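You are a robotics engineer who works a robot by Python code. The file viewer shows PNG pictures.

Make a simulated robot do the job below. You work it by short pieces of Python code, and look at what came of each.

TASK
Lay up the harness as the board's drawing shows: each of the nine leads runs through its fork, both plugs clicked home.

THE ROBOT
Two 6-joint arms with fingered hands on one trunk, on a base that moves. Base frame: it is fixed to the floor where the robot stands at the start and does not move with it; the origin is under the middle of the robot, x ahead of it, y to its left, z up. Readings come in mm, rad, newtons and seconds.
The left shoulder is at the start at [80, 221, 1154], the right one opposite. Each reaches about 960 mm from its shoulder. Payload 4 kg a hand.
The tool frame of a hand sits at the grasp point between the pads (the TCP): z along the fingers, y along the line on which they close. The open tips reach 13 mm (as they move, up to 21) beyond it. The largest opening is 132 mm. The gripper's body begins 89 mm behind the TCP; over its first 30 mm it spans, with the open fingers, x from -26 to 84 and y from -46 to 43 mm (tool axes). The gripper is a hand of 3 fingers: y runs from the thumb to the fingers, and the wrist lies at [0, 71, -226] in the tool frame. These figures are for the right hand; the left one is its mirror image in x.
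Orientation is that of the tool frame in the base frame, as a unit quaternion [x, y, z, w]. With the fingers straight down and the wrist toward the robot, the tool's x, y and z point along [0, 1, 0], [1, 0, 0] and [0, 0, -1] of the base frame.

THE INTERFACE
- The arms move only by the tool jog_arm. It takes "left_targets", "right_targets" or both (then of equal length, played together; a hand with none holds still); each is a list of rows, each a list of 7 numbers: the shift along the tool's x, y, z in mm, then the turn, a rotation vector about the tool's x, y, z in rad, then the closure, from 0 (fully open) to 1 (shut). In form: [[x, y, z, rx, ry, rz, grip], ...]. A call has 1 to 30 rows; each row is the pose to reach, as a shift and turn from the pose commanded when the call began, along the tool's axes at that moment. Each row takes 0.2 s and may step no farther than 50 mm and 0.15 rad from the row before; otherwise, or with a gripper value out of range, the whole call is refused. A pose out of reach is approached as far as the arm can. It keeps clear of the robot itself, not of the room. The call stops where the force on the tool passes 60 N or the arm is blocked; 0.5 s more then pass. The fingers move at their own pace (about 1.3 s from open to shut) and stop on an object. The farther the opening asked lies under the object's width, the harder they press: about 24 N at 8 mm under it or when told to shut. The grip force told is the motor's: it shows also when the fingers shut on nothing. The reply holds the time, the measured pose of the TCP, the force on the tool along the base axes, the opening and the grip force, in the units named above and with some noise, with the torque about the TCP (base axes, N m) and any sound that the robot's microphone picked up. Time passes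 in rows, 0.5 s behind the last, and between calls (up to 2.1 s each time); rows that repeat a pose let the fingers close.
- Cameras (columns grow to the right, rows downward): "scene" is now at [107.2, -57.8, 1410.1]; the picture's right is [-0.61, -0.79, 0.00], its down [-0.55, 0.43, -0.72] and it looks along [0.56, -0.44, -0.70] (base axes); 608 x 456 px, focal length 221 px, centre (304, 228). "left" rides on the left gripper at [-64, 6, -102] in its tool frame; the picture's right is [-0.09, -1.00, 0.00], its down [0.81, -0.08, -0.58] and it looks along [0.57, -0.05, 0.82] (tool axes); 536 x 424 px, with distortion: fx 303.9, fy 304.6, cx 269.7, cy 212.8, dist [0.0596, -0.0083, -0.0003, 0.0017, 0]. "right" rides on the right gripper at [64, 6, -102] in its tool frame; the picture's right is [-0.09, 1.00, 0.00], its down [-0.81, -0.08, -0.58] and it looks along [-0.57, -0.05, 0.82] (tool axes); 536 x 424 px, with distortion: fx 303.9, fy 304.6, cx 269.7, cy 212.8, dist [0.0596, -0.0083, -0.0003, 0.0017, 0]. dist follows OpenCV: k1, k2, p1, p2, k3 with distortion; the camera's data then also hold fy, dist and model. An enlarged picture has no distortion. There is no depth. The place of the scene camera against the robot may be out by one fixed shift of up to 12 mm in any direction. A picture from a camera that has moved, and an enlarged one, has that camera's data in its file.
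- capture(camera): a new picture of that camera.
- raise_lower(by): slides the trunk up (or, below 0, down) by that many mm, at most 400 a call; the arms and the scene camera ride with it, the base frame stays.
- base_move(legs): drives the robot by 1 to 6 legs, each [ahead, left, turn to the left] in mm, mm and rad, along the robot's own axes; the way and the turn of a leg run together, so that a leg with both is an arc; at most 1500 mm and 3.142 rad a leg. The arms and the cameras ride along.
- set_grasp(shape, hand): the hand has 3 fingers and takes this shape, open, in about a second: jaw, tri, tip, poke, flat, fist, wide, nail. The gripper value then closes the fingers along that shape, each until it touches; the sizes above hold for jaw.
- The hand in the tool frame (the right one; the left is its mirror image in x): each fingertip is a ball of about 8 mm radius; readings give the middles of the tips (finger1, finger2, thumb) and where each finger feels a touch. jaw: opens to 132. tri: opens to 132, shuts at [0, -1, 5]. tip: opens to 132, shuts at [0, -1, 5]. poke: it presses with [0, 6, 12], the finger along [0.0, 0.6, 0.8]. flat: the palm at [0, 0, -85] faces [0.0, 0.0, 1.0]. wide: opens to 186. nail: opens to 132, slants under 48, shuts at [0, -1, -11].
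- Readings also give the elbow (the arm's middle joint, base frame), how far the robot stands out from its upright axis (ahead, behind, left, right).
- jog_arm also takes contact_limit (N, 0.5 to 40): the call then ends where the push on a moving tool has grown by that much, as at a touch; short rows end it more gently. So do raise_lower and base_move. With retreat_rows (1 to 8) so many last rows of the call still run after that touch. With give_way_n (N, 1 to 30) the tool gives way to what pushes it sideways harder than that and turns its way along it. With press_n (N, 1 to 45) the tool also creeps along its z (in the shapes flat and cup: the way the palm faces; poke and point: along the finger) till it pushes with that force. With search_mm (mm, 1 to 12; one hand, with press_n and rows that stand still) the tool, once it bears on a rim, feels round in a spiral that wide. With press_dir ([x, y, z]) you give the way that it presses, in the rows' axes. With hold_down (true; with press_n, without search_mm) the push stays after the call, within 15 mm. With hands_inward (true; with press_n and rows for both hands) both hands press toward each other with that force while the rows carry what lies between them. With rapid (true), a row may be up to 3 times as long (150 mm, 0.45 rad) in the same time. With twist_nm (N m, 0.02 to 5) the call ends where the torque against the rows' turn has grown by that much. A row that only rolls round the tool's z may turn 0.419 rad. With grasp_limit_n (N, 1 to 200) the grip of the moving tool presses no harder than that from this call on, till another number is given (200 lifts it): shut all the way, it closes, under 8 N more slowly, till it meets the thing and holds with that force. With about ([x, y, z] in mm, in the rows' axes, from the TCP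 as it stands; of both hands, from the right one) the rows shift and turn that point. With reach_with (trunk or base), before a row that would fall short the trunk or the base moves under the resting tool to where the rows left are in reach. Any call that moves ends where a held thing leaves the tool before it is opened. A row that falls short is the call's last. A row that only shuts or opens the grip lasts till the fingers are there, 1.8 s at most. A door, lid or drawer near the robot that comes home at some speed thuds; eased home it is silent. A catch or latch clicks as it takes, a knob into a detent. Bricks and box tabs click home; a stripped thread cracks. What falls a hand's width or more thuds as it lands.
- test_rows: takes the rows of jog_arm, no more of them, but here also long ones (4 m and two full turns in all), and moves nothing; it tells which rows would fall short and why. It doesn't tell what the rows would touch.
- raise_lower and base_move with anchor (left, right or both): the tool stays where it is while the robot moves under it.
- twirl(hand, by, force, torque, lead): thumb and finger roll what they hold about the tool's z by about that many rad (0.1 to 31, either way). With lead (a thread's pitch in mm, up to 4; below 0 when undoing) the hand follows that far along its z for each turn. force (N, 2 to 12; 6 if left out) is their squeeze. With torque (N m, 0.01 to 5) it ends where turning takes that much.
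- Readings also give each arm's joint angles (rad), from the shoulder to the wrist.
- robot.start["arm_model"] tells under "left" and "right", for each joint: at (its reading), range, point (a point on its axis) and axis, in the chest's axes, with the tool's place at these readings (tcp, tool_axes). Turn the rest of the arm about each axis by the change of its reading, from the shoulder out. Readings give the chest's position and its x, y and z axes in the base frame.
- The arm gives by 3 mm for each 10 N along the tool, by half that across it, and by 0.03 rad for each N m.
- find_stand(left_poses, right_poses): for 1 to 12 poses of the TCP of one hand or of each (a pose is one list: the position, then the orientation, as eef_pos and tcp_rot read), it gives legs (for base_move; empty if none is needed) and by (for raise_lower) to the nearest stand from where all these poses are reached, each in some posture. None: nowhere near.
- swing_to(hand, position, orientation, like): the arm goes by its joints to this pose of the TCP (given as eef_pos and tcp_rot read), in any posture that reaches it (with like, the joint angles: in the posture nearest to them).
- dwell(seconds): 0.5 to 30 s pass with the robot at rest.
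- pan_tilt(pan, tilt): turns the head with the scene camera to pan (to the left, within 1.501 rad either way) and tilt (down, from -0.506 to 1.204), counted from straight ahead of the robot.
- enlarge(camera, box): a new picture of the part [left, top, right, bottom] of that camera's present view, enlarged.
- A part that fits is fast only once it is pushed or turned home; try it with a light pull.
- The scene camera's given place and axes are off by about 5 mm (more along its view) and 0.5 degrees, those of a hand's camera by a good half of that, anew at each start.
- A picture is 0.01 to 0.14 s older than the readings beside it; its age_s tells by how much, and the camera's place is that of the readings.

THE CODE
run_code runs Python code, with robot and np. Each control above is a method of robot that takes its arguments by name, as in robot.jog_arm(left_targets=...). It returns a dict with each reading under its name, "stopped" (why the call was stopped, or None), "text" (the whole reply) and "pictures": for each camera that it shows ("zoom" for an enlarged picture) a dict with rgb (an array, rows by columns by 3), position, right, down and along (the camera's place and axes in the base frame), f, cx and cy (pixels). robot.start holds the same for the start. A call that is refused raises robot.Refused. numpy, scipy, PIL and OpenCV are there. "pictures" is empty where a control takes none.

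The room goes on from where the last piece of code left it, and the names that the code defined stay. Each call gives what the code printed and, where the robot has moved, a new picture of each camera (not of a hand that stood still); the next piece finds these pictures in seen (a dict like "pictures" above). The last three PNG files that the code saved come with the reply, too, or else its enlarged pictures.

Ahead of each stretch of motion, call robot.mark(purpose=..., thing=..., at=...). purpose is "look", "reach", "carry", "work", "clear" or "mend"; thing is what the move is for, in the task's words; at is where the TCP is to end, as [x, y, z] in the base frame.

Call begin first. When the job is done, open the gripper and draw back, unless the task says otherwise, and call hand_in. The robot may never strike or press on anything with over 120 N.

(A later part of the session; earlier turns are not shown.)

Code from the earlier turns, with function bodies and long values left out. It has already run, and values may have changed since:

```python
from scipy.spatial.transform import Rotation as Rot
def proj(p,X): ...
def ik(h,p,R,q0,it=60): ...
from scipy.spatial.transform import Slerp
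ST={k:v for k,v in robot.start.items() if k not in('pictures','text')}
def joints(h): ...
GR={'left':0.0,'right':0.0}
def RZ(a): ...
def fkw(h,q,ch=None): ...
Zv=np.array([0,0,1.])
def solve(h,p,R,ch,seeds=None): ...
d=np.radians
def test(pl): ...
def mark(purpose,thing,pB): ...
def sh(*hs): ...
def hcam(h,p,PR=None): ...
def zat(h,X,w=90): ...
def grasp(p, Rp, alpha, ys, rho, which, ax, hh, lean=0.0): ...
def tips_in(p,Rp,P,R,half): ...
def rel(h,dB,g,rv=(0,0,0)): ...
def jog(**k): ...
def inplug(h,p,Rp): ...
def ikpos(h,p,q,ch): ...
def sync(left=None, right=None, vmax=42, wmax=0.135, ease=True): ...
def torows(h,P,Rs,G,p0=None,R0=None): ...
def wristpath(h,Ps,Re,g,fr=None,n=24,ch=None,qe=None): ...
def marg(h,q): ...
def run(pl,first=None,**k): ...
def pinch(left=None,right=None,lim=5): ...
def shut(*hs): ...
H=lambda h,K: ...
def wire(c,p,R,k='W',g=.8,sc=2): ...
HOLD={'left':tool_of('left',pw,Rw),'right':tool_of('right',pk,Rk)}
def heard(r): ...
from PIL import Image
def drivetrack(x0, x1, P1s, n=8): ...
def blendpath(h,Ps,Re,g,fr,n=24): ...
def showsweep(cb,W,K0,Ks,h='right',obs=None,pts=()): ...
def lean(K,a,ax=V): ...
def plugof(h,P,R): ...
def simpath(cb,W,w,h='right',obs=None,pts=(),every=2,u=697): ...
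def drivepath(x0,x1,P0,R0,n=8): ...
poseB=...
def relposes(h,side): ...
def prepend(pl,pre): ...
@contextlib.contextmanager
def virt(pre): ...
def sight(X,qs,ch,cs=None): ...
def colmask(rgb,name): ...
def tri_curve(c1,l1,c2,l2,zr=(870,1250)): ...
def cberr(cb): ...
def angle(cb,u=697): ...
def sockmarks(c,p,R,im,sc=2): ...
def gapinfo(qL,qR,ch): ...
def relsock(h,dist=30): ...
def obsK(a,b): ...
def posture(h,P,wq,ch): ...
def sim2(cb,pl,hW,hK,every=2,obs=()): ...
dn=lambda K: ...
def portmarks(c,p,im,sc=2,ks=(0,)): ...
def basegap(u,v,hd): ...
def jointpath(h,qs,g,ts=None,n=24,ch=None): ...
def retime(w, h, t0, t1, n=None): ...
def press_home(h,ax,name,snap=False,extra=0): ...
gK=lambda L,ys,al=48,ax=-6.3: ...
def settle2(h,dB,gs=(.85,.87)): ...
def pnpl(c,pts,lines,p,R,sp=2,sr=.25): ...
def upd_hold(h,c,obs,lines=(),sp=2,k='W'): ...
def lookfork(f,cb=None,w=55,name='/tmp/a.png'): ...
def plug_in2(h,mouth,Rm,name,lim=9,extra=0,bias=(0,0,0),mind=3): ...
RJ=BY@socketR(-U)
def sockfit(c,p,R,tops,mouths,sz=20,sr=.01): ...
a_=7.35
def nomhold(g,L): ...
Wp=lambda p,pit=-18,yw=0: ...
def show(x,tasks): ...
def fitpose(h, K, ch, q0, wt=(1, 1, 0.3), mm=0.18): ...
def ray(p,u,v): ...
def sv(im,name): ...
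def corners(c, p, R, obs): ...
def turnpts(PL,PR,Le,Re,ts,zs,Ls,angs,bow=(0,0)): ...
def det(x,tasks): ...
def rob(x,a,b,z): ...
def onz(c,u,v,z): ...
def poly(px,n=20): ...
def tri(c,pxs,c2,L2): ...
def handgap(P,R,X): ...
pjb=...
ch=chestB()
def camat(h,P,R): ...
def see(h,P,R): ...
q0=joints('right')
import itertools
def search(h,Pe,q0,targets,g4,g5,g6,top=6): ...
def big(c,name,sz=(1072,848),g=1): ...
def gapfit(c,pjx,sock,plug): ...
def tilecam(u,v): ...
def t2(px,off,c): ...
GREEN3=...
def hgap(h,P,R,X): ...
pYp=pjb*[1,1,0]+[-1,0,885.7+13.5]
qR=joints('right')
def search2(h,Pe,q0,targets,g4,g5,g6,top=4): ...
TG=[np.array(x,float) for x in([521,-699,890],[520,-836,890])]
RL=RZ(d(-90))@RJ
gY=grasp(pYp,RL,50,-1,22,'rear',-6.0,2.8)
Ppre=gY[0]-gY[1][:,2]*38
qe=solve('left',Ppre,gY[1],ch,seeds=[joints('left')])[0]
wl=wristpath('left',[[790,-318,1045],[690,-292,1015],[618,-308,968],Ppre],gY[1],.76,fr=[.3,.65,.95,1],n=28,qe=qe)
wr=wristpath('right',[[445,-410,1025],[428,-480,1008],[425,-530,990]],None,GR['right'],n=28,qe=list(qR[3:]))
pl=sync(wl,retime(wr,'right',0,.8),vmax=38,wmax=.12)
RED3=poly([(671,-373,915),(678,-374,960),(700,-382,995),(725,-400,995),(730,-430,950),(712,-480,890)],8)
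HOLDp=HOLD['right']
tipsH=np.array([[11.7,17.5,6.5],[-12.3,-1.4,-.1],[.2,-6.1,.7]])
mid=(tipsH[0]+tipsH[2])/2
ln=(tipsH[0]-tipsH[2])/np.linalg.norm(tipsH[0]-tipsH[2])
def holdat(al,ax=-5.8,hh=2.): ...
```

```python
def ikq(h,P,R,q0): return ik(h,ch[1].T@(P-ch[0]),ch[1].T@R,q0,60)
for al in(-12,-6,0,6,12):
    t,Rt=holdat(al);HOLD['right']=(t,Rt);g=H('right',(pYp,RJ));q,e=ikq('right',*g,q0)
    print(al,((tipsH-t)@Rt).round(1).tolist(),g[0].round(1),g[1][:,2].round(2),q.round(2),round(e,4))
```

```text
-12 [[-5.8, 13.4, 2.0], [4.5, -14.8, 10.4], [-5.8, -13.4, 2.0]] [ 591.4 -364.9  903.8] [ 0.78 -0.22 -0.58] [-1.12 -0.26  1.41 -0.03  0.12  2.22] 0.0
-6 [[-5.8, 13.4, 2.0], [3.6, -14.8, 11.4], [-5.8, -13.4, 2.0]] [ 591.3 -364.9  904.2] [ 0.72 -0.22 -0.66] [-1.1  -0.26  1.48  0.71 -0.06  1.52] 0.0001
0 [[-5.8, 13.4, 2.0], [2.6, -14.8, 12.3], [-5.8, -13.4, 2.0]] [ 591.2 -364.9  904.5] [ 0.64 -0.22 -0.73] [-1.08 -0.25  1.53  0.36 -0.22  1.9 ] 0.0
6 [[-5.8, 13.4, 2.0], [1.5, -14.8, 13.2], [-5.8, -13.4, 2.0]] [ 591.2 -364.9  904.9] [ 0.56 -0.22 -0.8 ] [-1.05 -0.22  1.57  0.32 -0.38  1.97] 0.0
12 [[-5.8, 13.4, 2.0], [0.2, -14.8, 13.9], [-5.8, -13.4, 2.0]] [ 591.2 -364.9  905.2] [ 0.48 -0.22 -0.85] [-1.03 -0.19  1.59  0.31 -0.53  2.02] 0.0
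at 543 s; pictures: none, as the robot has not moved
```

```python
HOLD['right']=holdat(6)
gY=H('right',(pYp,RJ));Ppre=gY[0]-gY[1][:,2]*25
qe,e=ikq('right',Ppre,gY[1],q0);print(Ppre,qe.round(2))
wr=wristpath('right',[[508,-326,992],[546,-334,952],Ppre],gY[1],.75,fr=[.5,.92,1],n=24,qe=qe)
pl=sync(None,wr,vmax=26,wmax=.1);test(pl)
print([round(hgap('right',P,R,GREEN3)) for P,R in zip(*pl['right'][:2])]);print(pl['right'][0].round(0))
for P,R in zip(*pl['right'][:2]): print((P+R@[11.3,24.6,5.2]).round(0),(P+R@[-12.2,23.2,5.2]).round(0))
```

```text
[ 577.16  -359.395  924.8  ] [-1.09 -0.27  1.67  0.21 -0.42  2.1 ]
right rows 10 ikerr 0.000 marg 0.41 dq 0.09 low 109 qend [-1.09 -0.26  1.66  0.22 -0.42  2.09]
armgap 83 at 3
every row is in reach
[81, 72, 63, 54, 41, 28, 18, 8, -3, -9]
[[ 478. -339. 1023.]
 [ 488. -332. 1012.]
 [ 499. -327. 1002.]
 [ 509. -326.  991.]
 [ 521. -327.  978.]
 [ 533. -330.  965.]
 [ 545. -334.  953.]
 [ 561. -343.  938.]
 [ 572. -354.  929.]
 [ 577. -359.  925.]]
[ 486. -362. 1035.] [ 474. -364. 1015.]
[ 496. -356. 1023.] [ 483. -356. 1003.]
[ 506. -353. 1010.] [ 492. -351.  991.]
[ 515. -352.  998.] [ 500. -348.  979.]
[ 526. -354.  983.] [ 511. -348.  965.]
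[ 537. -357.  968.] [ 521. -350.  951.]
[ 547. -361.  954.] [ 531. -352.  939.]
[ 562. -370.  939.] [ 546. -360.  924.]
[ 572. -381.  929.] [ 556. -370.  915.]
[ 576. -387.  925.] [ 561. -376.  911.]
at 543 s; pictures: scene
```

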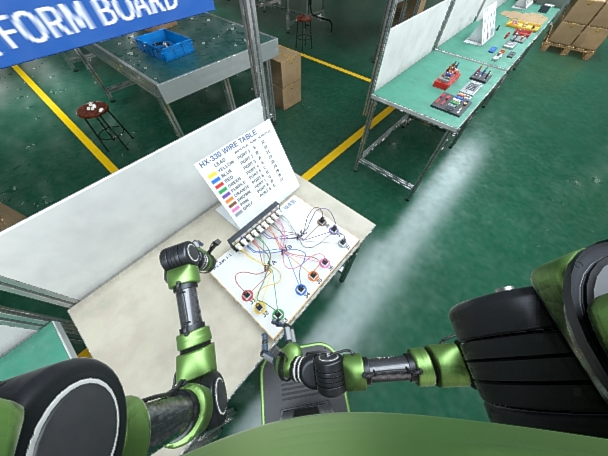

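```python
mark('mend',"yellow lead's black plug, standing proud of J2",Ppre)
r=run(pl);sh('right')
cM=zat('right',pYp,130)
im=wire(cM,pYp,RJ,'K',.6);im=sockmarks(cM,pjb,RJ,im);Image.fromarray(im).save('/tmp/a.png')
```

```text
['stops so far: 2']
t 545.0 right [ 578.4 -360.2  924.6] F [ 1.   0.7 -0.2] w 33.1 gf 0.0 tips [[11.3, 24.6, 5.2], [-12.2, 23.2, 5.2], [0.4, -25.4, 3.9]] []
at 545 s; pictures: scene, right, a.png
```

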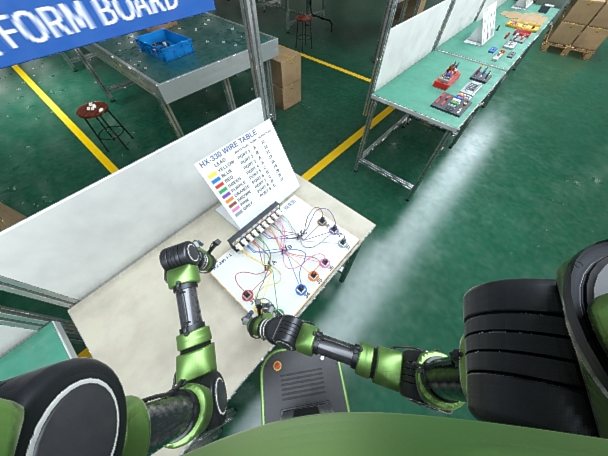

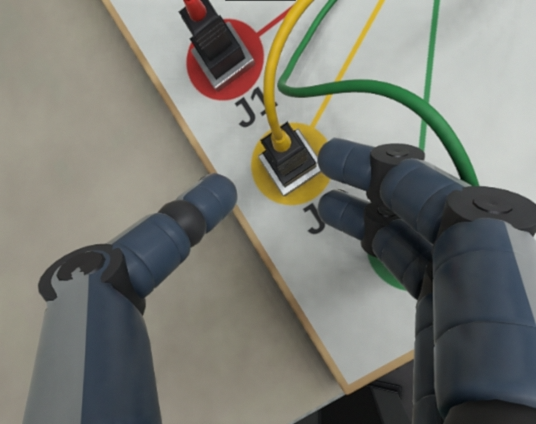

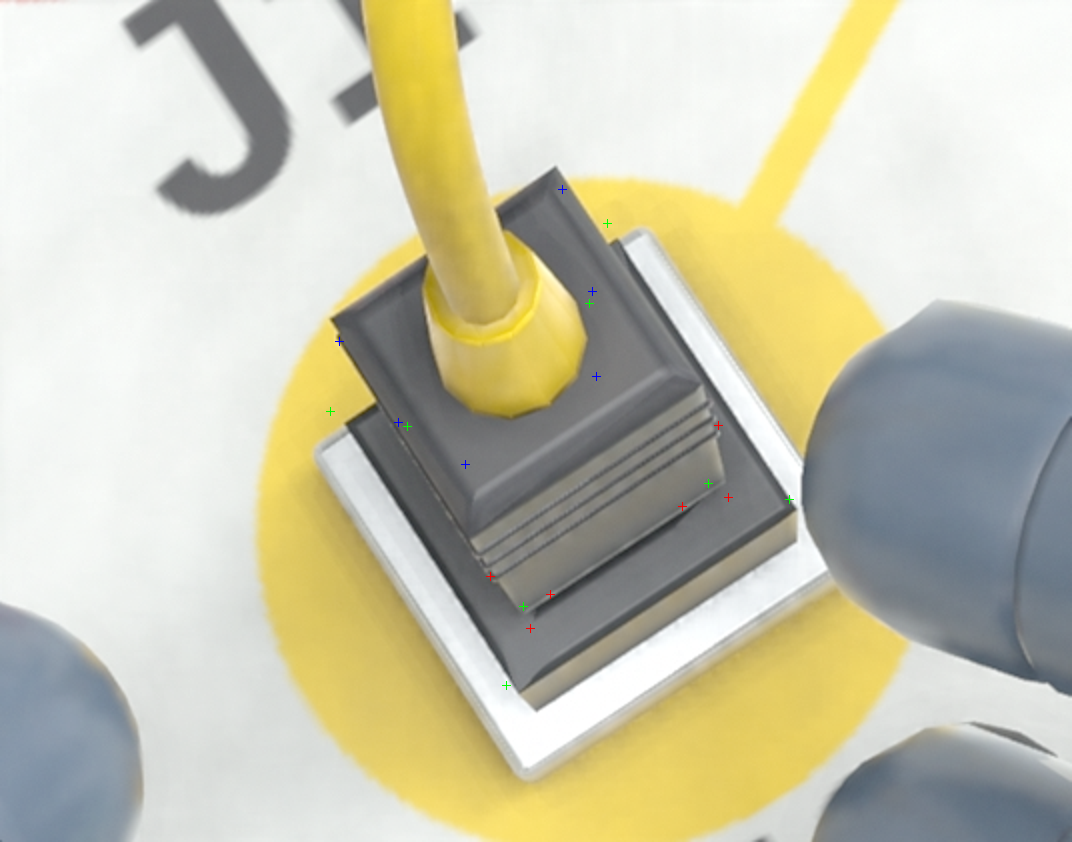

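```python
pS,pP=gapfit(cM,pjb,[((0,-10.5,10.5),(520,688)),((0,10.5,10.5),(795,507)),((0,-10.5,-10.5),(346,423)),((0,10.5,-10.5),(619,239))],
 [((11,-a_,a_),(527,612)),((11,a_,a_),(724,482)),((-9.6,-a_,-a_),(332,319)),((-9.6,a_,-a_),(556,167)),((-9.6,a_,a_),(702,382)),((-9.6,-a_,a_),(472,537))])
gY=H('right',(pS+[.6,0,13.8],RJ));P0,R0=poseB('right');print(gY[0],P0)
for f_ in(0,.33,.66,1):
    P=P0+(gY[0]-P0)*f_;print([(RJ.T@(P+gY[1]@np.array(t)-pS-[0,0,13.8])).round(1).tolist() for t in ST['right_fingertips']])
```

```text
rms 0.25
rms 0.14
[ 596.6 -373.6  885.4] [ 0.75 -0.01 14.96] [-0.1 -3.6 -0.3]
[ 591.916 -365.198  904.879] [ 578.369 -360.167  924.6  ]
[[-25.6, 14.3, 19.3], [-11.8, 3.0, 34.6], [-24.9, -34.5, 4.0]]
[[-19.1, 15.9, 14.8], [-5.3, 4.6, 30.2], [-18.4, -32.9, -0.5]]
[[-12.6, 17.5, 10.4], [1.2, 6.3, 25.7], [-11.9, -31.3, -5.0]]
[[-5.9, 19.2, 5.7], [7.9, 7.9, 21.1], [-5.2, -29.6, -9.6]]
at 545 s; pictures: none, as the robot has not moved
```

```python
mark('reach',"yellow lead's black plug",gY[0])
pinch(right=gY);shut('right')
cM2=zat('right',pS+[0,0,14],130)
im=wire(cM2,pP,RJ,'K',.6);im=sockmarks(cM2,pS,RJ,im);Image.fromarray(im).save('/tmp/a.png');inplug('right',pS+[.6,0,13.8],RJ)
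```

```text
['stops so far: 2']
t 546.5 right [ 590.9 -364.9  905. ] F [-0.1 -0.   0.1] w 33.1 gf 0.1 tips [[11.3, 24.6, 5.2], [-12.2, 23.2, 5.2], [0.4, -25.4, 3.9]] []
['stops so far: 2']
t 548.4 right [ 589.9 -365.9  907.2] F [-5.5 -2.6  5.4] w 5.2 gf 11.5 tips [[12.0, 19.2, 4.6], [-11.8, 9.0, 6.6], [-0.3, -10.6, 3.4]] [('right_touch', [None, [-9.3, 8.1, 15.9], [3.0, -3.9, 5.9]])]
right tips [[-9.8, 15.4, 5.7], [5.1, -3.2, 16.0], [-6.0, -16.3, 0.7]] touch [None, [11.0, -0.9, 8.6], [-5.4, -8.4, 0.2]]
at 548 s; pictures: scene, right, a.png
```

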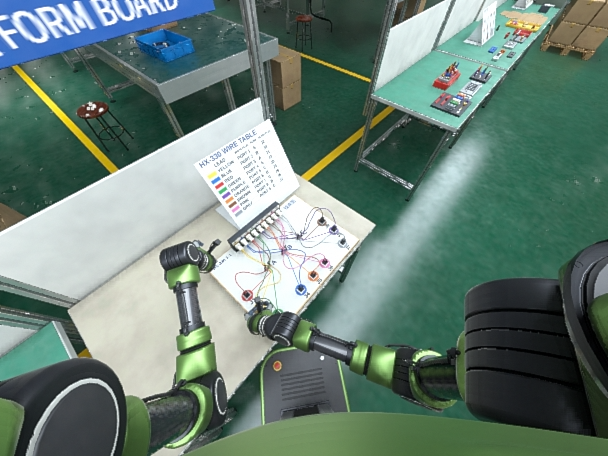

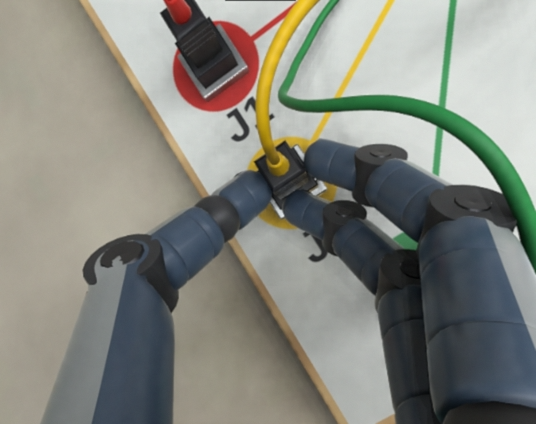

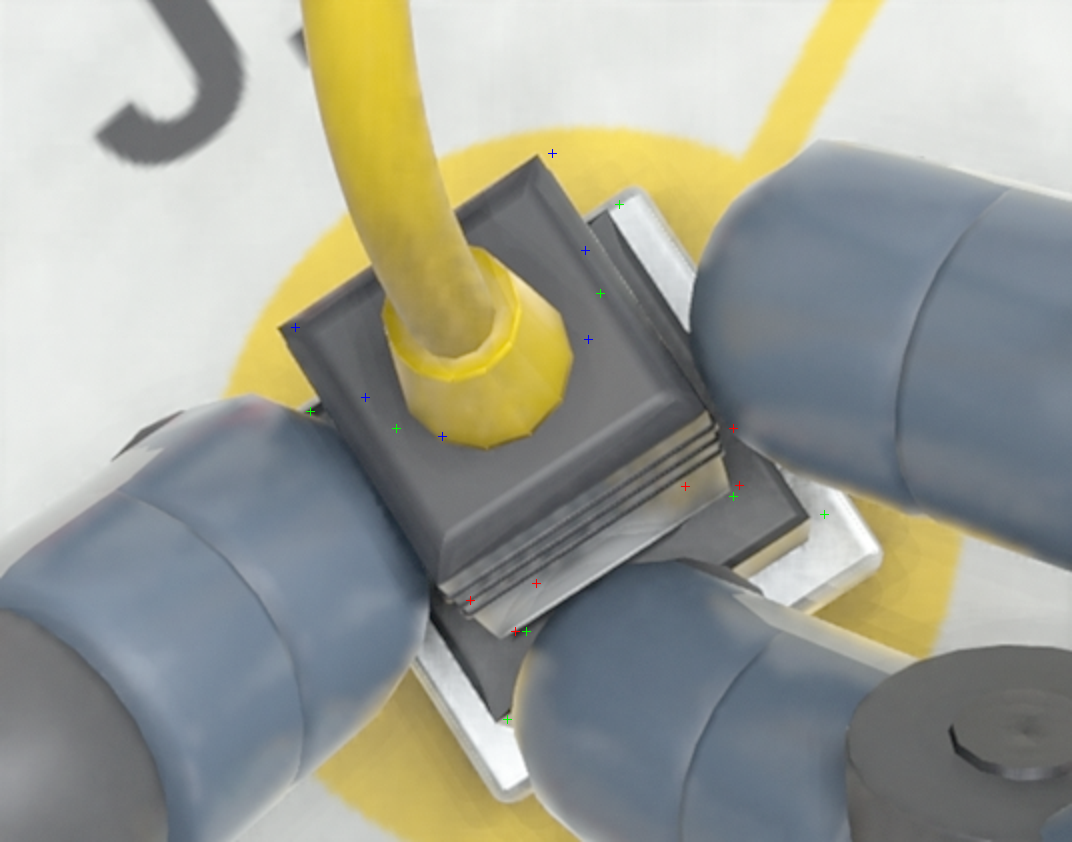

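```python
pPk=pS+[.8,0,14.6]
spath=np.array([[-12.2,23.2,5.2],[-12,16,6.2],[-11.8,9,6.6],[-12,4,3.5],[-12.3,-1.4,-.1]])
def boxd(X,lo,hi): return np.linalg.norm(np.maximum(np.maximum(lo-X,X-hi),0),axis=-1)
for al in(6,16,22,28):
    t,Rt=holdat(al,-5.5,2.);HOLD['right']=(t,Rt);g=H('right',(pPk,RJ));q,e=ikq('right',*g,joints('right'))
    S_=(spath-t)@Rt;N_=(spath+[2.5,-1,9.3]-t)@Rt
    lo,hi=np.array([-9.6,-7.4,-7.4]),np.array([11,7.4,7.4])
    print(al,'ball',(boxd(S_,lo,hi)-8).round(1),'nail',boxd(N_,lo,hi).round(1),'nail x',N_[:,0].round(1),g[1][:,2].round(2),q.round(2),'f1',((np.array([[11.5,22,5.4],[12,19.2,4.6],[0,-10.6,3.4]])-t)@Rt).round(1).tolist())
```

```text
6 ball [ 6.3  2.2 -1.5 -1.7  1.4] nail [8.  4.1 2.6 0.  5.2] nail x [14.1 14.1 13.6 10.8  7.6] [ 0.56 -0.22 -0.8 ] [-1.05 -0.22  1.57  0.32 -0.38  1.97] f1 [[-5.8, 17.1, 4.9], [-7.0, 14.7, 3.7], [-3.7, -16.9, -1.5]]
16 ball [ 8.4  4.3  0.6 -0.1  2.1] nail [10.4  6.2  2.8  1.4  5.3] nail x [11.7 12.4 12.5  9.8  6.7] [ 0.41 -0.22 -0.88] [-1.01 -0.16  1.59  0.31 -0.63  2.04] f1 [[-6.3, 17.1, 4.8], [-7.3, 14.7, 3.4], [-3.1, -16.9, -1.1]]
22 ball [9.3 5.4 1.7 0.7 2.4] nail [12.1  7.8  4.3  3.   5.5] nail x [ 9.9 11.1 11.6  9.   6. ] [ 0.32 -0.22 -0.92] [-0.99 -0.12  1.59  0.32 -0.77  2.07] f1 [[-6.6, 17.1, 4.7], [-7.4, 14.7, 3.2], [-2.8, -16.9, -0.9]]
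28 ball [10.   6.2  2.6  1.3  2.7] nail [13.6  9.5  5.9  4.5  6. ] nail x [ 8.1  9.6 10.5  8.1  5.2] [ 0.22 -0.22 -0.95] [-0.97 -0.06  1.57  0.33 -0.9   2.1 ] f1 [[-6.9, 17.1, 4.5], [-7.5, 14.7, 3.0], [-2.5, -16.9, -0.6]]
at 548 s; pictures: none, as the robot has not moved
```

```python
HOLD['right']=holdat(24,-4.8,2.6);g=H('right',(pPk,RJ))
Pc,Rc=np.array([591.3,-365.0,905.0]),gY[1]
S=Slerp([0,1],Rot.from_matrix([Rc,g[1]]));fr_=[0,.2,.5,.8,1]
rows=torows('right',[Pc+(g[0]-Pc)*f_ for f_ in fr_],[S(f_).as_matrix() for f_ in fr_],[.77]*5,Pc,Rc);print(np.round(rows,2),g[0])
mark('mend',"new pinch on the yellow lead's black plug",g[0])
r=jog(right_targets=rows);sh('right');inplug('right',pPk,RJ)
cM3=zat('right',pS+[0,0,14],130)
im=wire(cM3,pP,RJ,'K',.6);im=sockmarks(cM3,pS,RJ,im);Image.fromarray(im).save('/tmp/a.png')
```

```text
[[ 0.    0.    0.    0.   -0.   -0.    0.77]
 [ 0.15 -0.01 -0.07 -0.03 -0.06 -0.01  0.77]
 [ 0.38 -0.03 -0.18 -0.07 -0.14 -0.03  0.77]
 [ 0.6  -0.05 -0.28 -0.11 -0.22 -0.05  0.77]
 [ 0.75 -0.06 -0.35 -0.13 -0.28 -0.07  0.77]] [ 591.64  -365.194  905.735]
['stops so far: 2']
t 551.9 right [ 592.7 -366.6  906.9] F [-0.1  0.4 -0.2] w 30.7 gf 0.1 tips [[11.3, 24.5, 5.1], [-12.2, 22.6, 5.6], [-0.1, -24.3, 3.7]] []
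right tips [[-7.6, 20.5, 5.6], [1.4, 8.9, 24.0], [-2.0, -27.5, -7.8]] touch []
at 552 s; pictures: scene, right, a.png
```

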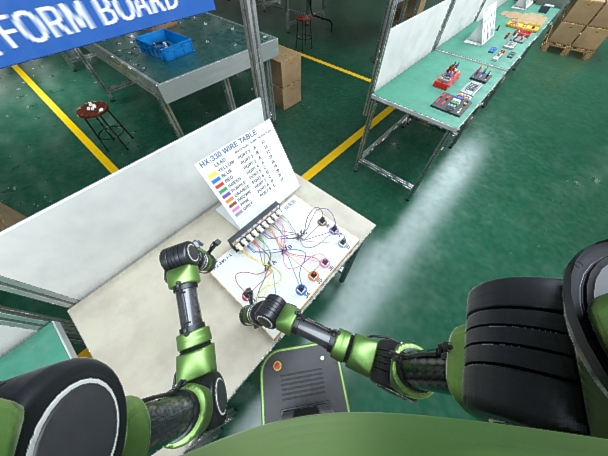

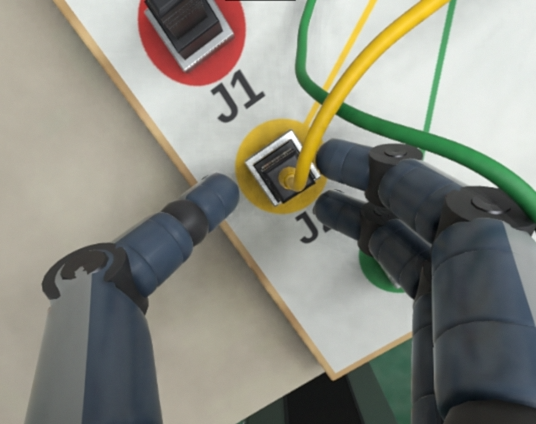

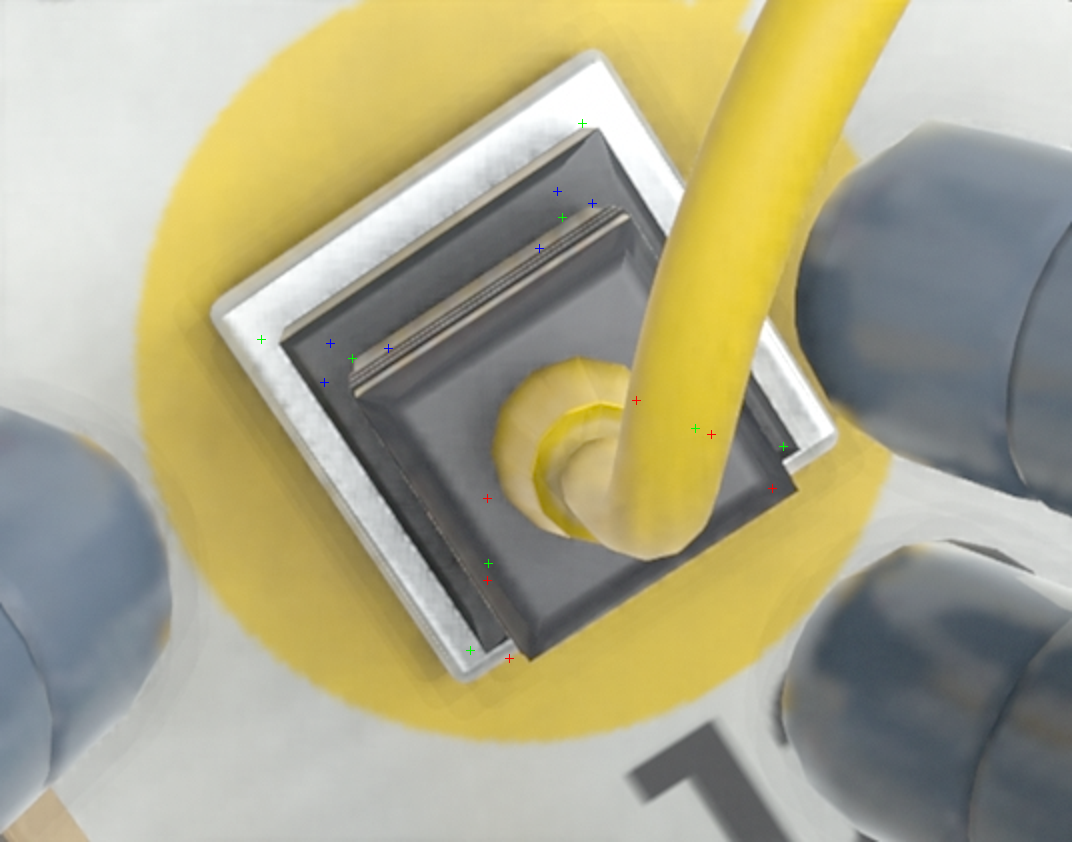

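```python
pS2,pP2=gapfit(cM3,pS,[((0,-10.5,10.5),(487,652)),((0,10.5,10.5),(800,452)),((0,-10.5,-10.5),(280,344)),((0,10.5,-10.5),(598,128))],
 [((-9.6,-a_,-a_),(355,397)),((-9.6,a_,-a_),(630,217)),((-9.6,a_,a_),(798,490)),((-9.6,-a_,a_),(530,660))])
pPk=pS2+[.6,0,14.3];g=H('right',(pPk,RJ));P0,R0=poseB('right');print(g[0]-P0)
rows=torows('right',[g[0]]*2,[g[1]]*2,[.8,1],P0,R0)
mark('reach',"yellow lead's black plug",g[0])
r=jog(right_targets=[rows[0],rows[1]]);sh('right');inplug('right',pPk,RJ)
if ST['right_grip_force']<20 if 'right_grip_force' in ST else False: shut('right');inplug('right',pPk,RJ)
cM4=zat('right',pS2+[0,0,14],130)
im=wire(cM4,pP2,RJ,'K',.6);im=sockmarks(cM4,pS2,RJ,im);Image.fromarray(im).save('/tmp/a.png')
```

```text
rms 0.07
rms 0.06
[ 595.9 -374.2  885.4] [ 0.21 -0.14 14.83] [ 0.4 -1.1 -0.5]
[-2.023  0.761 -1.504]
['stops so far: 2']
t 554.1 right [ 590.5 -363.   905.1] F [ 0.4  2.4 -0.9] w 2.8 gf 17.1 tips [[11.7, 19.8, 4.4], [-11.7, 0.7, 4.3], [0.3, -5.2, 3.0]] [('right_touch', [[8.2, 15.7, 3.2], None, [-0.3, 0.2, 3.1]])]
right tips [[-6.5, 12.2, 4.6], [2.7, -14.7, 15.0], [-2.5, -15.0, 2.5]] touch [[-6.1, 6.8, 5.9], None, [-2.4, -10.5, 5.6]]
at 554 s; pictures: scene, right, a.png
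```

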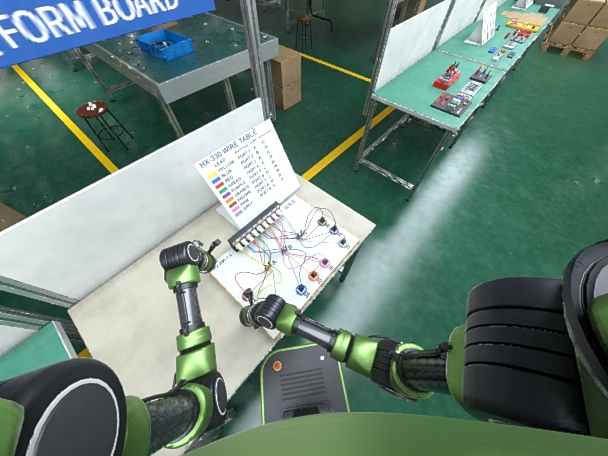

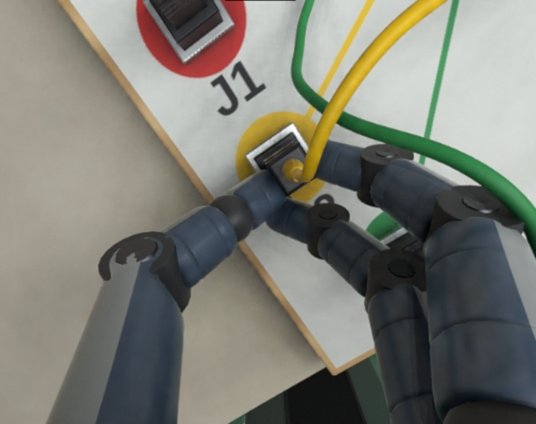

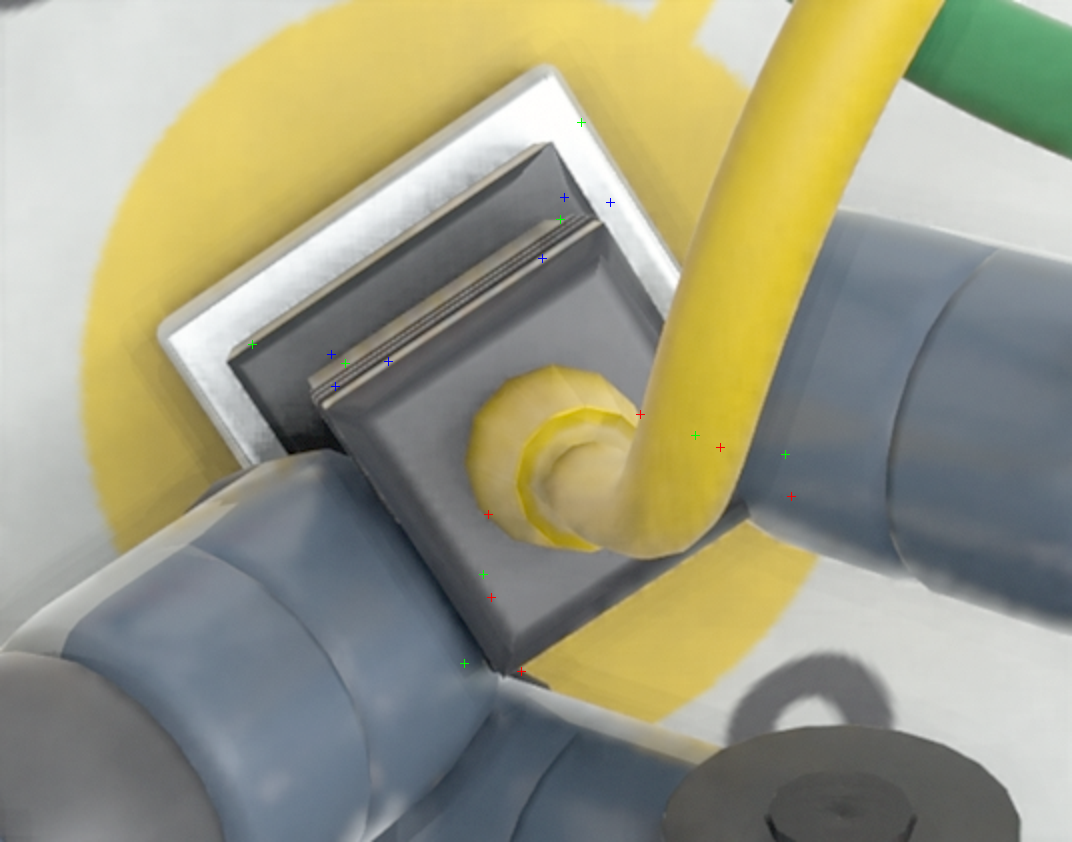

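```python
P1=poseB('right')[0];mark('work',"press the yellow lead's black plug home in J2",P1-[0,0,4])
r=jog(right_targets=[rel('right',-Zv*x,1) for x in np.linspace(2.5,14,6)],contact_limit=26);sh('right');print('went',(poseB('right')[0]-P1).round(1),heard(r))
inplug('right',pS2+[0,0,12],RJ)
cM5=zat('right',pS2+[0,0,14],130);big(cM5,'/tmp/a.png',g=.6)
cs5=zat('scene',pS2,37);big(cs5,'/tmp/b.png',(1216,912),.6)
```

```text
['stops so far: 2']
t 555.7 right [ 592.6 -361.8  898.9] F [-1.3  5.5 16.6] w 3.8 gf 23.5 tips [[11.2, 20.7, 5.2], [-12.0, 0.3, 3.1], [-0.7, -2.0, 0.3]] [('right_touch', [[9.0, 17.2, 2.9], None, [0.2, 1.4, 3.3]])]
went [ 2.1  1.2 -6.2] []
right tips [[-1.8, 11.7, 2.5], [5.7, -16.6, 12.6], [-0.9, -14.4, 2.9]] touch [[-2.9, 7.2, 3.3], None, [1.4, -10.3, 2.9]]
at 556 s; pictures: scene, right, a.png, b.png
```

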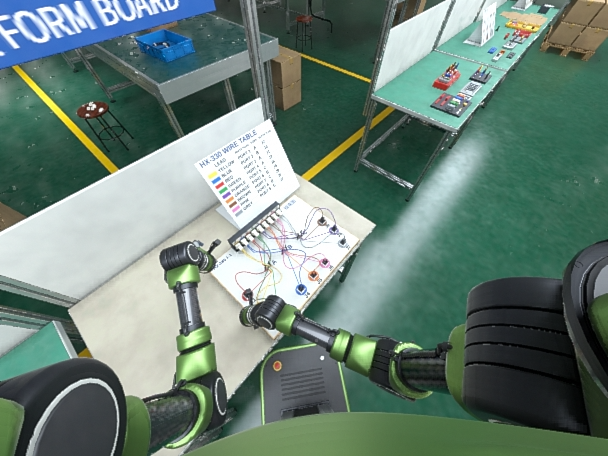

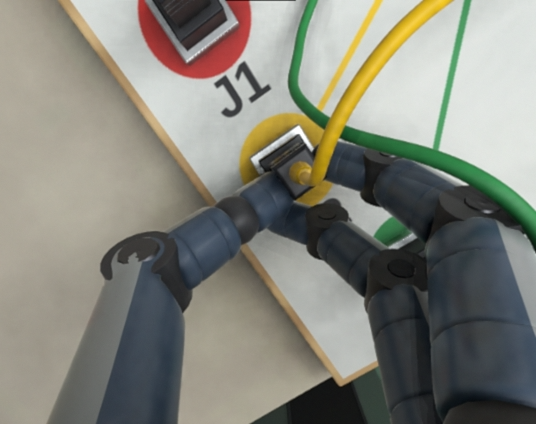

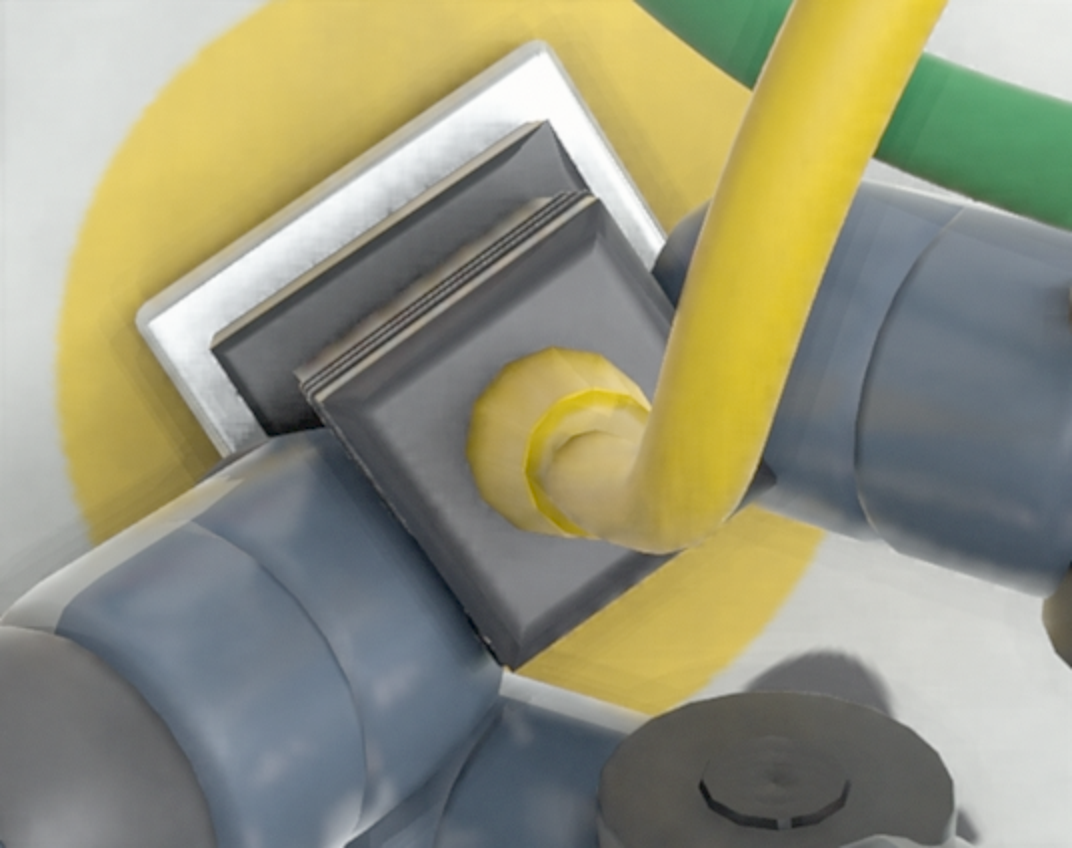

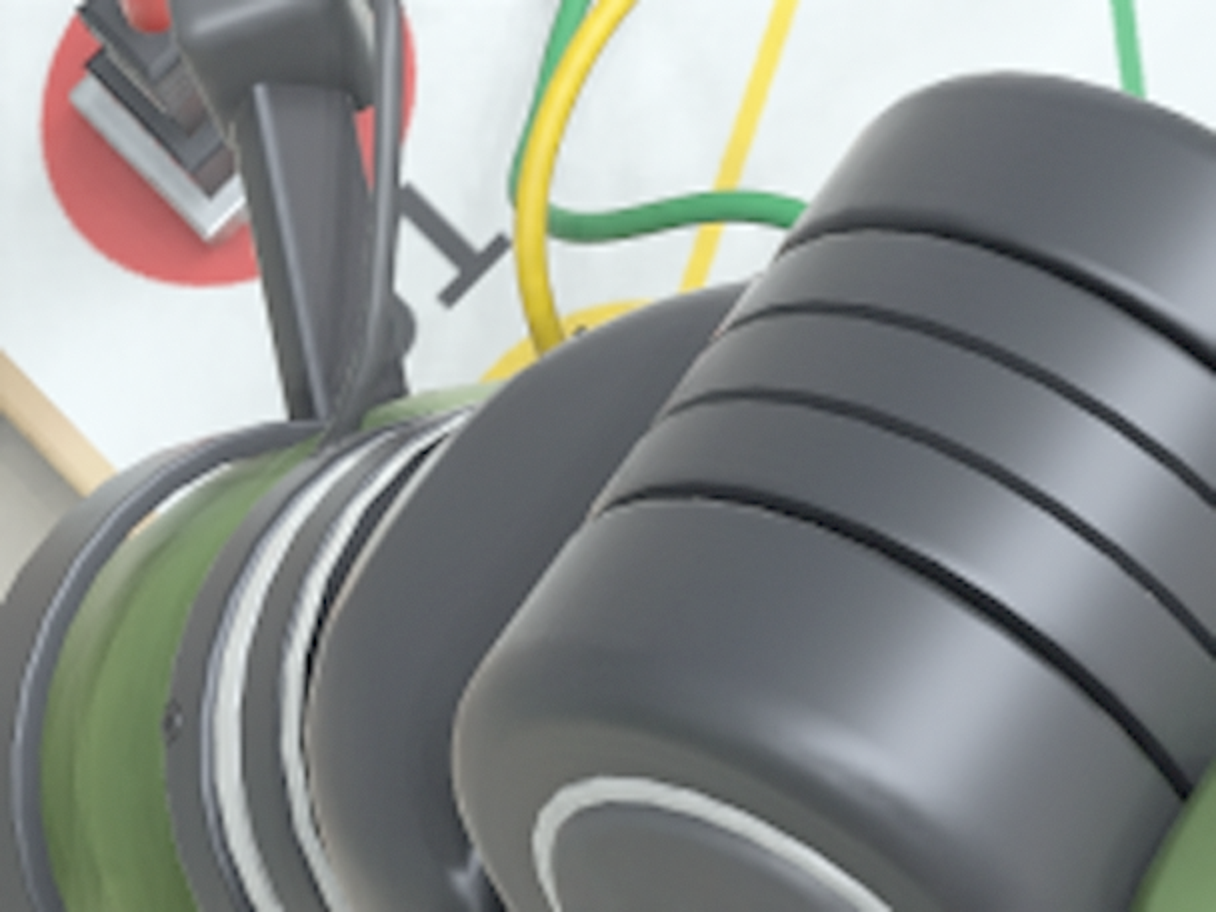

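```python
def topfit(c,sock,plug):
    ps,Rs=pnpl(c,sock,[],pS2,RJ,sp=(6,6,6),sr=.01)
    pp,RR=pnpl(c,plug,[],ps+[0,0,13],Rs,sp=(.5,.5,5),sr=.04)
    print(ps.round(1),(pp-ps).round(2),np.degrees(Rot.from_matrix(Rs.T@RR).as_rotvec()).round(1))
topfit(cM3,[((0,-10.5,10.5),(487,652)),((0,10.5,10.5),(800,452)),((0,-10.5,-10.5),(280,344)),((0,10.5,-10.5),(598,128))],[((-9.6,-a_,-a_),(355,397)),((-9.6,a_,-a_),(630,217)),((-9.6,a_,a_),(798,490)),((-9.6,-a_,a_),(530,660))])
topfit(cM4,[((0,-10.5,-10.5),(229,361)),((0,10.5,-10.5),(550,143))],[((-9.6,-a_,-a_),(325,408)),((-9.6,a_,-a_),(603,224)),((-9.6,-a_,a_),(503,676)),((11,-a_,-a_),(308,380)),((11,a_,-a_),(562,217))])
topfit(cM5,[((0,-10.5,-10.5),(211,348)),((0,10.5,-10.5),(547,122))],[((-9.6,-a_,-a_),(320,400)),((-9.6,a_,-a_),(598,197)),((-9.6,a_,a_),(777,480)),((-9.6,-a_,a_),(512,668)),((11,-a_,-a_),(296,372)),((11,a_,-a_),(547,199))])
print(r['text'])
cl=robot.capture(camera='left')['pictures']['left'];print(proj(hcam('left',cl),pS2))
```

```text
rms 0.06
rms 0.04
[ 595.9 -374.2  885. ] [ 0.32 -0.18 15.47] [ 0.4 -1.  -0.3]
rms 0.02
rms 0.21
[ 595.8 -372.5  882.9] [ 0.18 -0.84 17.89] [ 0.4 -0.1 -1.2]
rms 0.01
rms 0.19
[ 596.  -372.6  883.1] [ 0.1  -0.89 14.44] [-1.6 -0.4 -1.5]
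t: 555.7
left_eef_pos: [715.8, -603.9, 1040.5]
left_tcp_rot: [0.716, 0.564, 0.118, 0.394]
left_contact_force: [-0.6, 0.6, 0.4]
left_ft_torque: [-0.02, -0.02, -0.01]
left_grip_width: 22.4
left_grasp_force: 0.1
left_shape: tip
left_fingertips: [[-11.3, 19.0, 6.2], [12.0, 20.3, 5.2], [0.1, -20.8, 4.5]]
left_joint angles: [0.185, -0.099, 0.0, 1.93, 0.195, -1.6, 0.503]
left_elbow: [396.4, -262.6, 1188.4]
right_eef_pos: [459.2, -520.8, 898.9]
right_tcp_rot: [0.906, -0.381, 0.16, 0.095]
right_contact_force: [0.4, 5.6, 16.6]
right_ft_torque: [-0.18, 0.02, -0.01]
right_grip_width: 3.8
right_grasp_force: 23.5
right_shape: jaw
right_fingertips: [[11.2, 20.7, 5.2], [-12.0, 0.3, 3.1], [-0.7, -2.0, 0.3]]
right_touch: [[9.0, 17.2, 2.9], -, [0.2, 1.4, 3.3]]
right_joint angles: [-0.993, -0.098, 0.0, 1.559, 0.325, -0.787, 2.073]
right_elbow: [23.0, -498.9, 1185.2]
right joints allow a turn about the tool's z of: [0.524, -5.585]
trunk travel left (down, up): [-817.0, 23.0]
robot x, y, heading: [163.5, -311.6, -0.998]
stands out: [572.0, 290.0, 348.0, 319.0]
chest position: [164.9, -313.7, 1564.5]
chest axes: [[0.5392, -0.8422, 0.0003], [0.8422, 0.5392, -0.0006], [0.0004, 0.0006, 1.0]]
head pan, tilt: [-0.152, 1.0]
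stops so far: 2
[394.768 244.748]
at 556 s; pictures: none, as the robot has not moved
```

```python
P2=poseB('right')[0];mark('work',"yellow lead's black plug in J2, light pull",P2+[0,0,2])
r=jog(right_targets=[rel('right',Zv*10.8*f_,1) for f_ in(.45,.85,1,1)]);sh('right');print((poseB('right')[0]-P2).round(1),heard(r))
cM6=zat('right',pS2+[0,0,14],130);big(cM6,'/tmp/a.png',g=.6)
```

```text
['stops so far: 2']
t 556.6 right [ 591.2 -362.3  902.7] F [2.3 6.7 0.5] w 3.3 gf 24.3 tips [[11.2, 20.7, 5.2], [-12.0, 0.3, 3.1], [0.2, -2.7, 2.0]] [('right_touch', [[9.0, 17.0, 2.6], None, [0.3, 1.0, 2.5]])]
[-1.4 -0.4  3.8] []
at 557 s; pictures: scene, a.png
```

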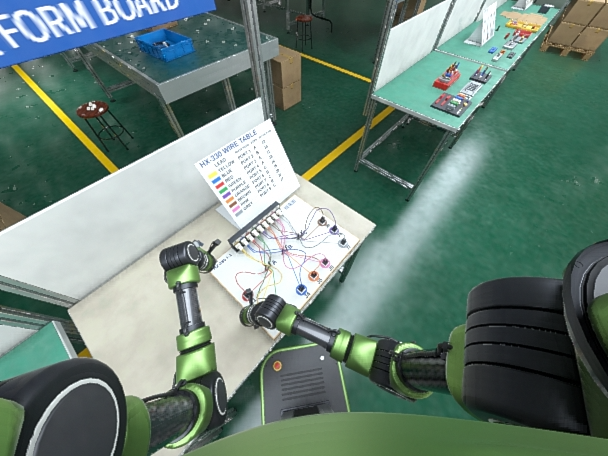

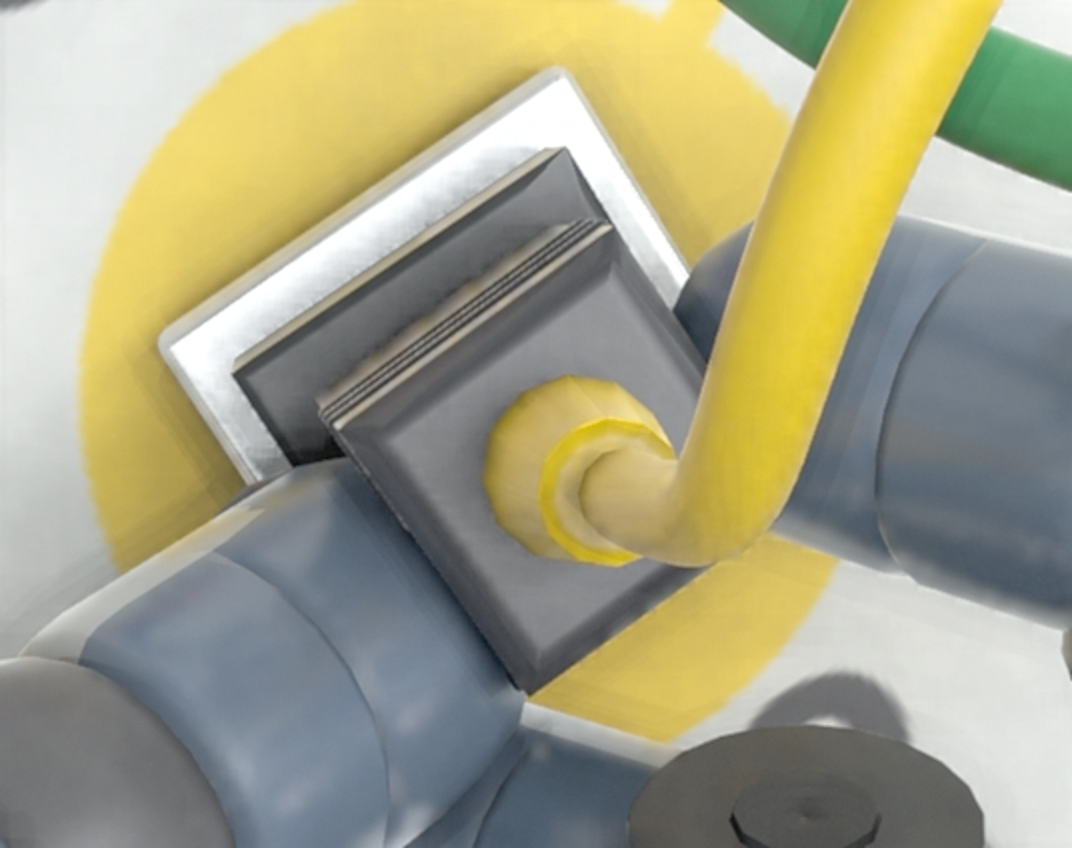

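```python
P3=poseB('right')[0]
r=jog(right_targets=[rel('right',np.array([.3,1.2,3.])*f_,1) for f_ in(.6,1,1)]);sh('right');print((poseB('right')[0]-P3).round(1),heard(r))
cM7=zat('right',pS2+[0,0,14],130);big(cM7,'/tmp/a.png',g=.6)
```

```text
['stops so far: 2']
t 557.3 right [ 592.7 -362.9  901.7] F [2.5 4.2 0.2] w 3.0 gf 24.0 tips [[11.2, 20.7, 5.2], [-12.0, 0.3, 3.1], [0.2, -2.7, 2.0]] [('right_touch', [[9.2, 16.5, 3.5], None, [-0.9, 0.9, 3.3]])]
[ 1.6 -0.7 -1. ] []
at 557 s; pictures: scene, a.png
```

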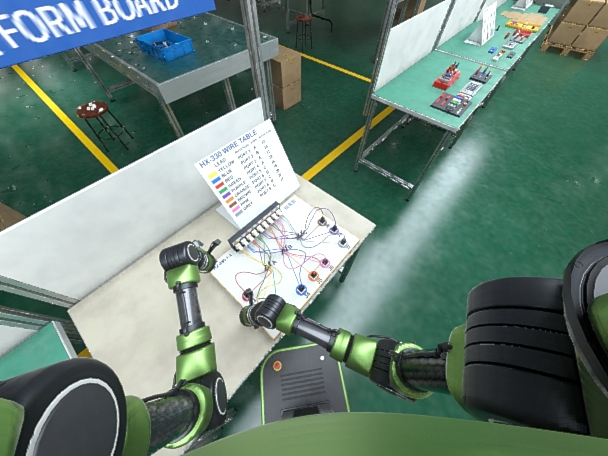

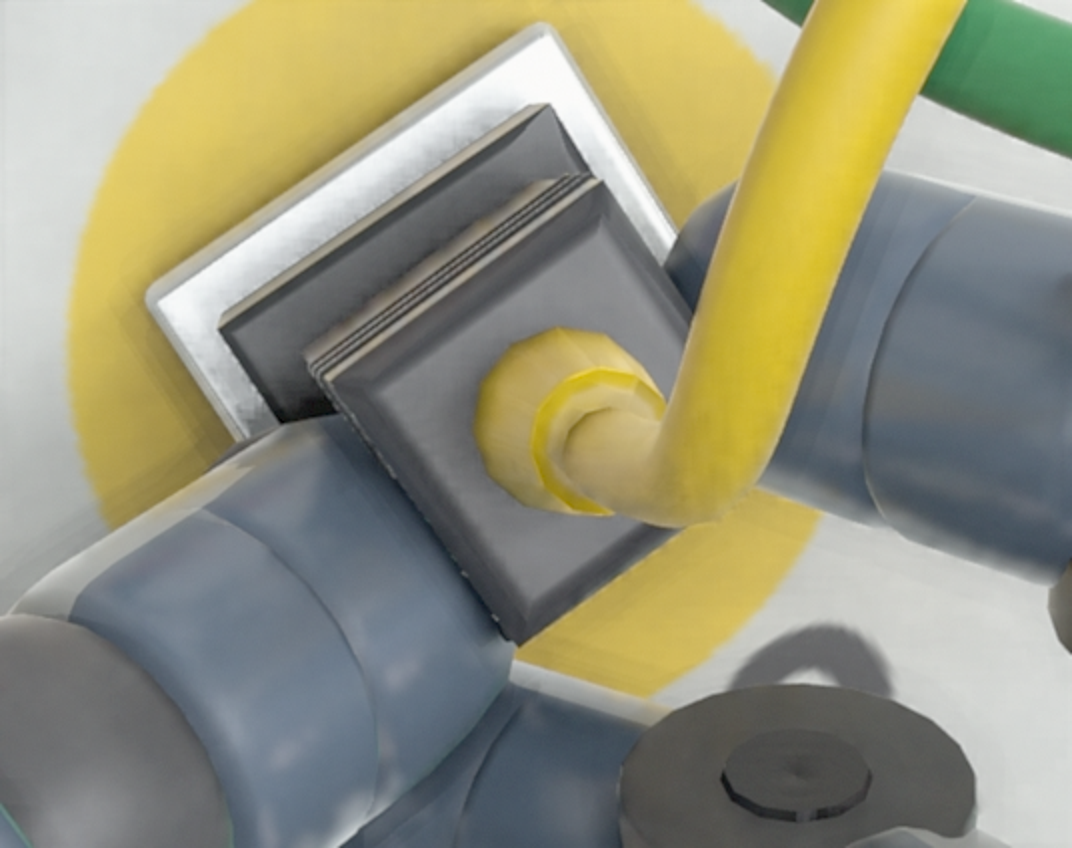

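```python
P3=poseB('right')[0]
r=jog(right_targets=[rel('right',np.array([0,0,1.2*k]),1) for k in range(1,8)],contact_limit=3.5);sh('right');print((poseB('right')[0]-P3).round(1),heard(r))
cM8=zat('right',pS2+[0,0,14],130);big(cM8,'/tmp/a.png',g=.6)
```

```text
['heard: pop', 'stops so far: 2']
t 559.3 right [ 591.5 -363.6  911.8] F [ 0.  -0.1 -0.6] w 3.3 gf 10.9 tips [[11.9, 21.7, 5.2], [-11.8, 1.3, 3.0], [0.2, -2.7, 2.0]] [('right_touch', [[8.8, 16.8, 3.9], None, [-0.4, 0.9, 2.7]])]
[-1.3 -0.6 10.1] ['heard: pop']
at 559 s; pictures: scene, right, a.png
```

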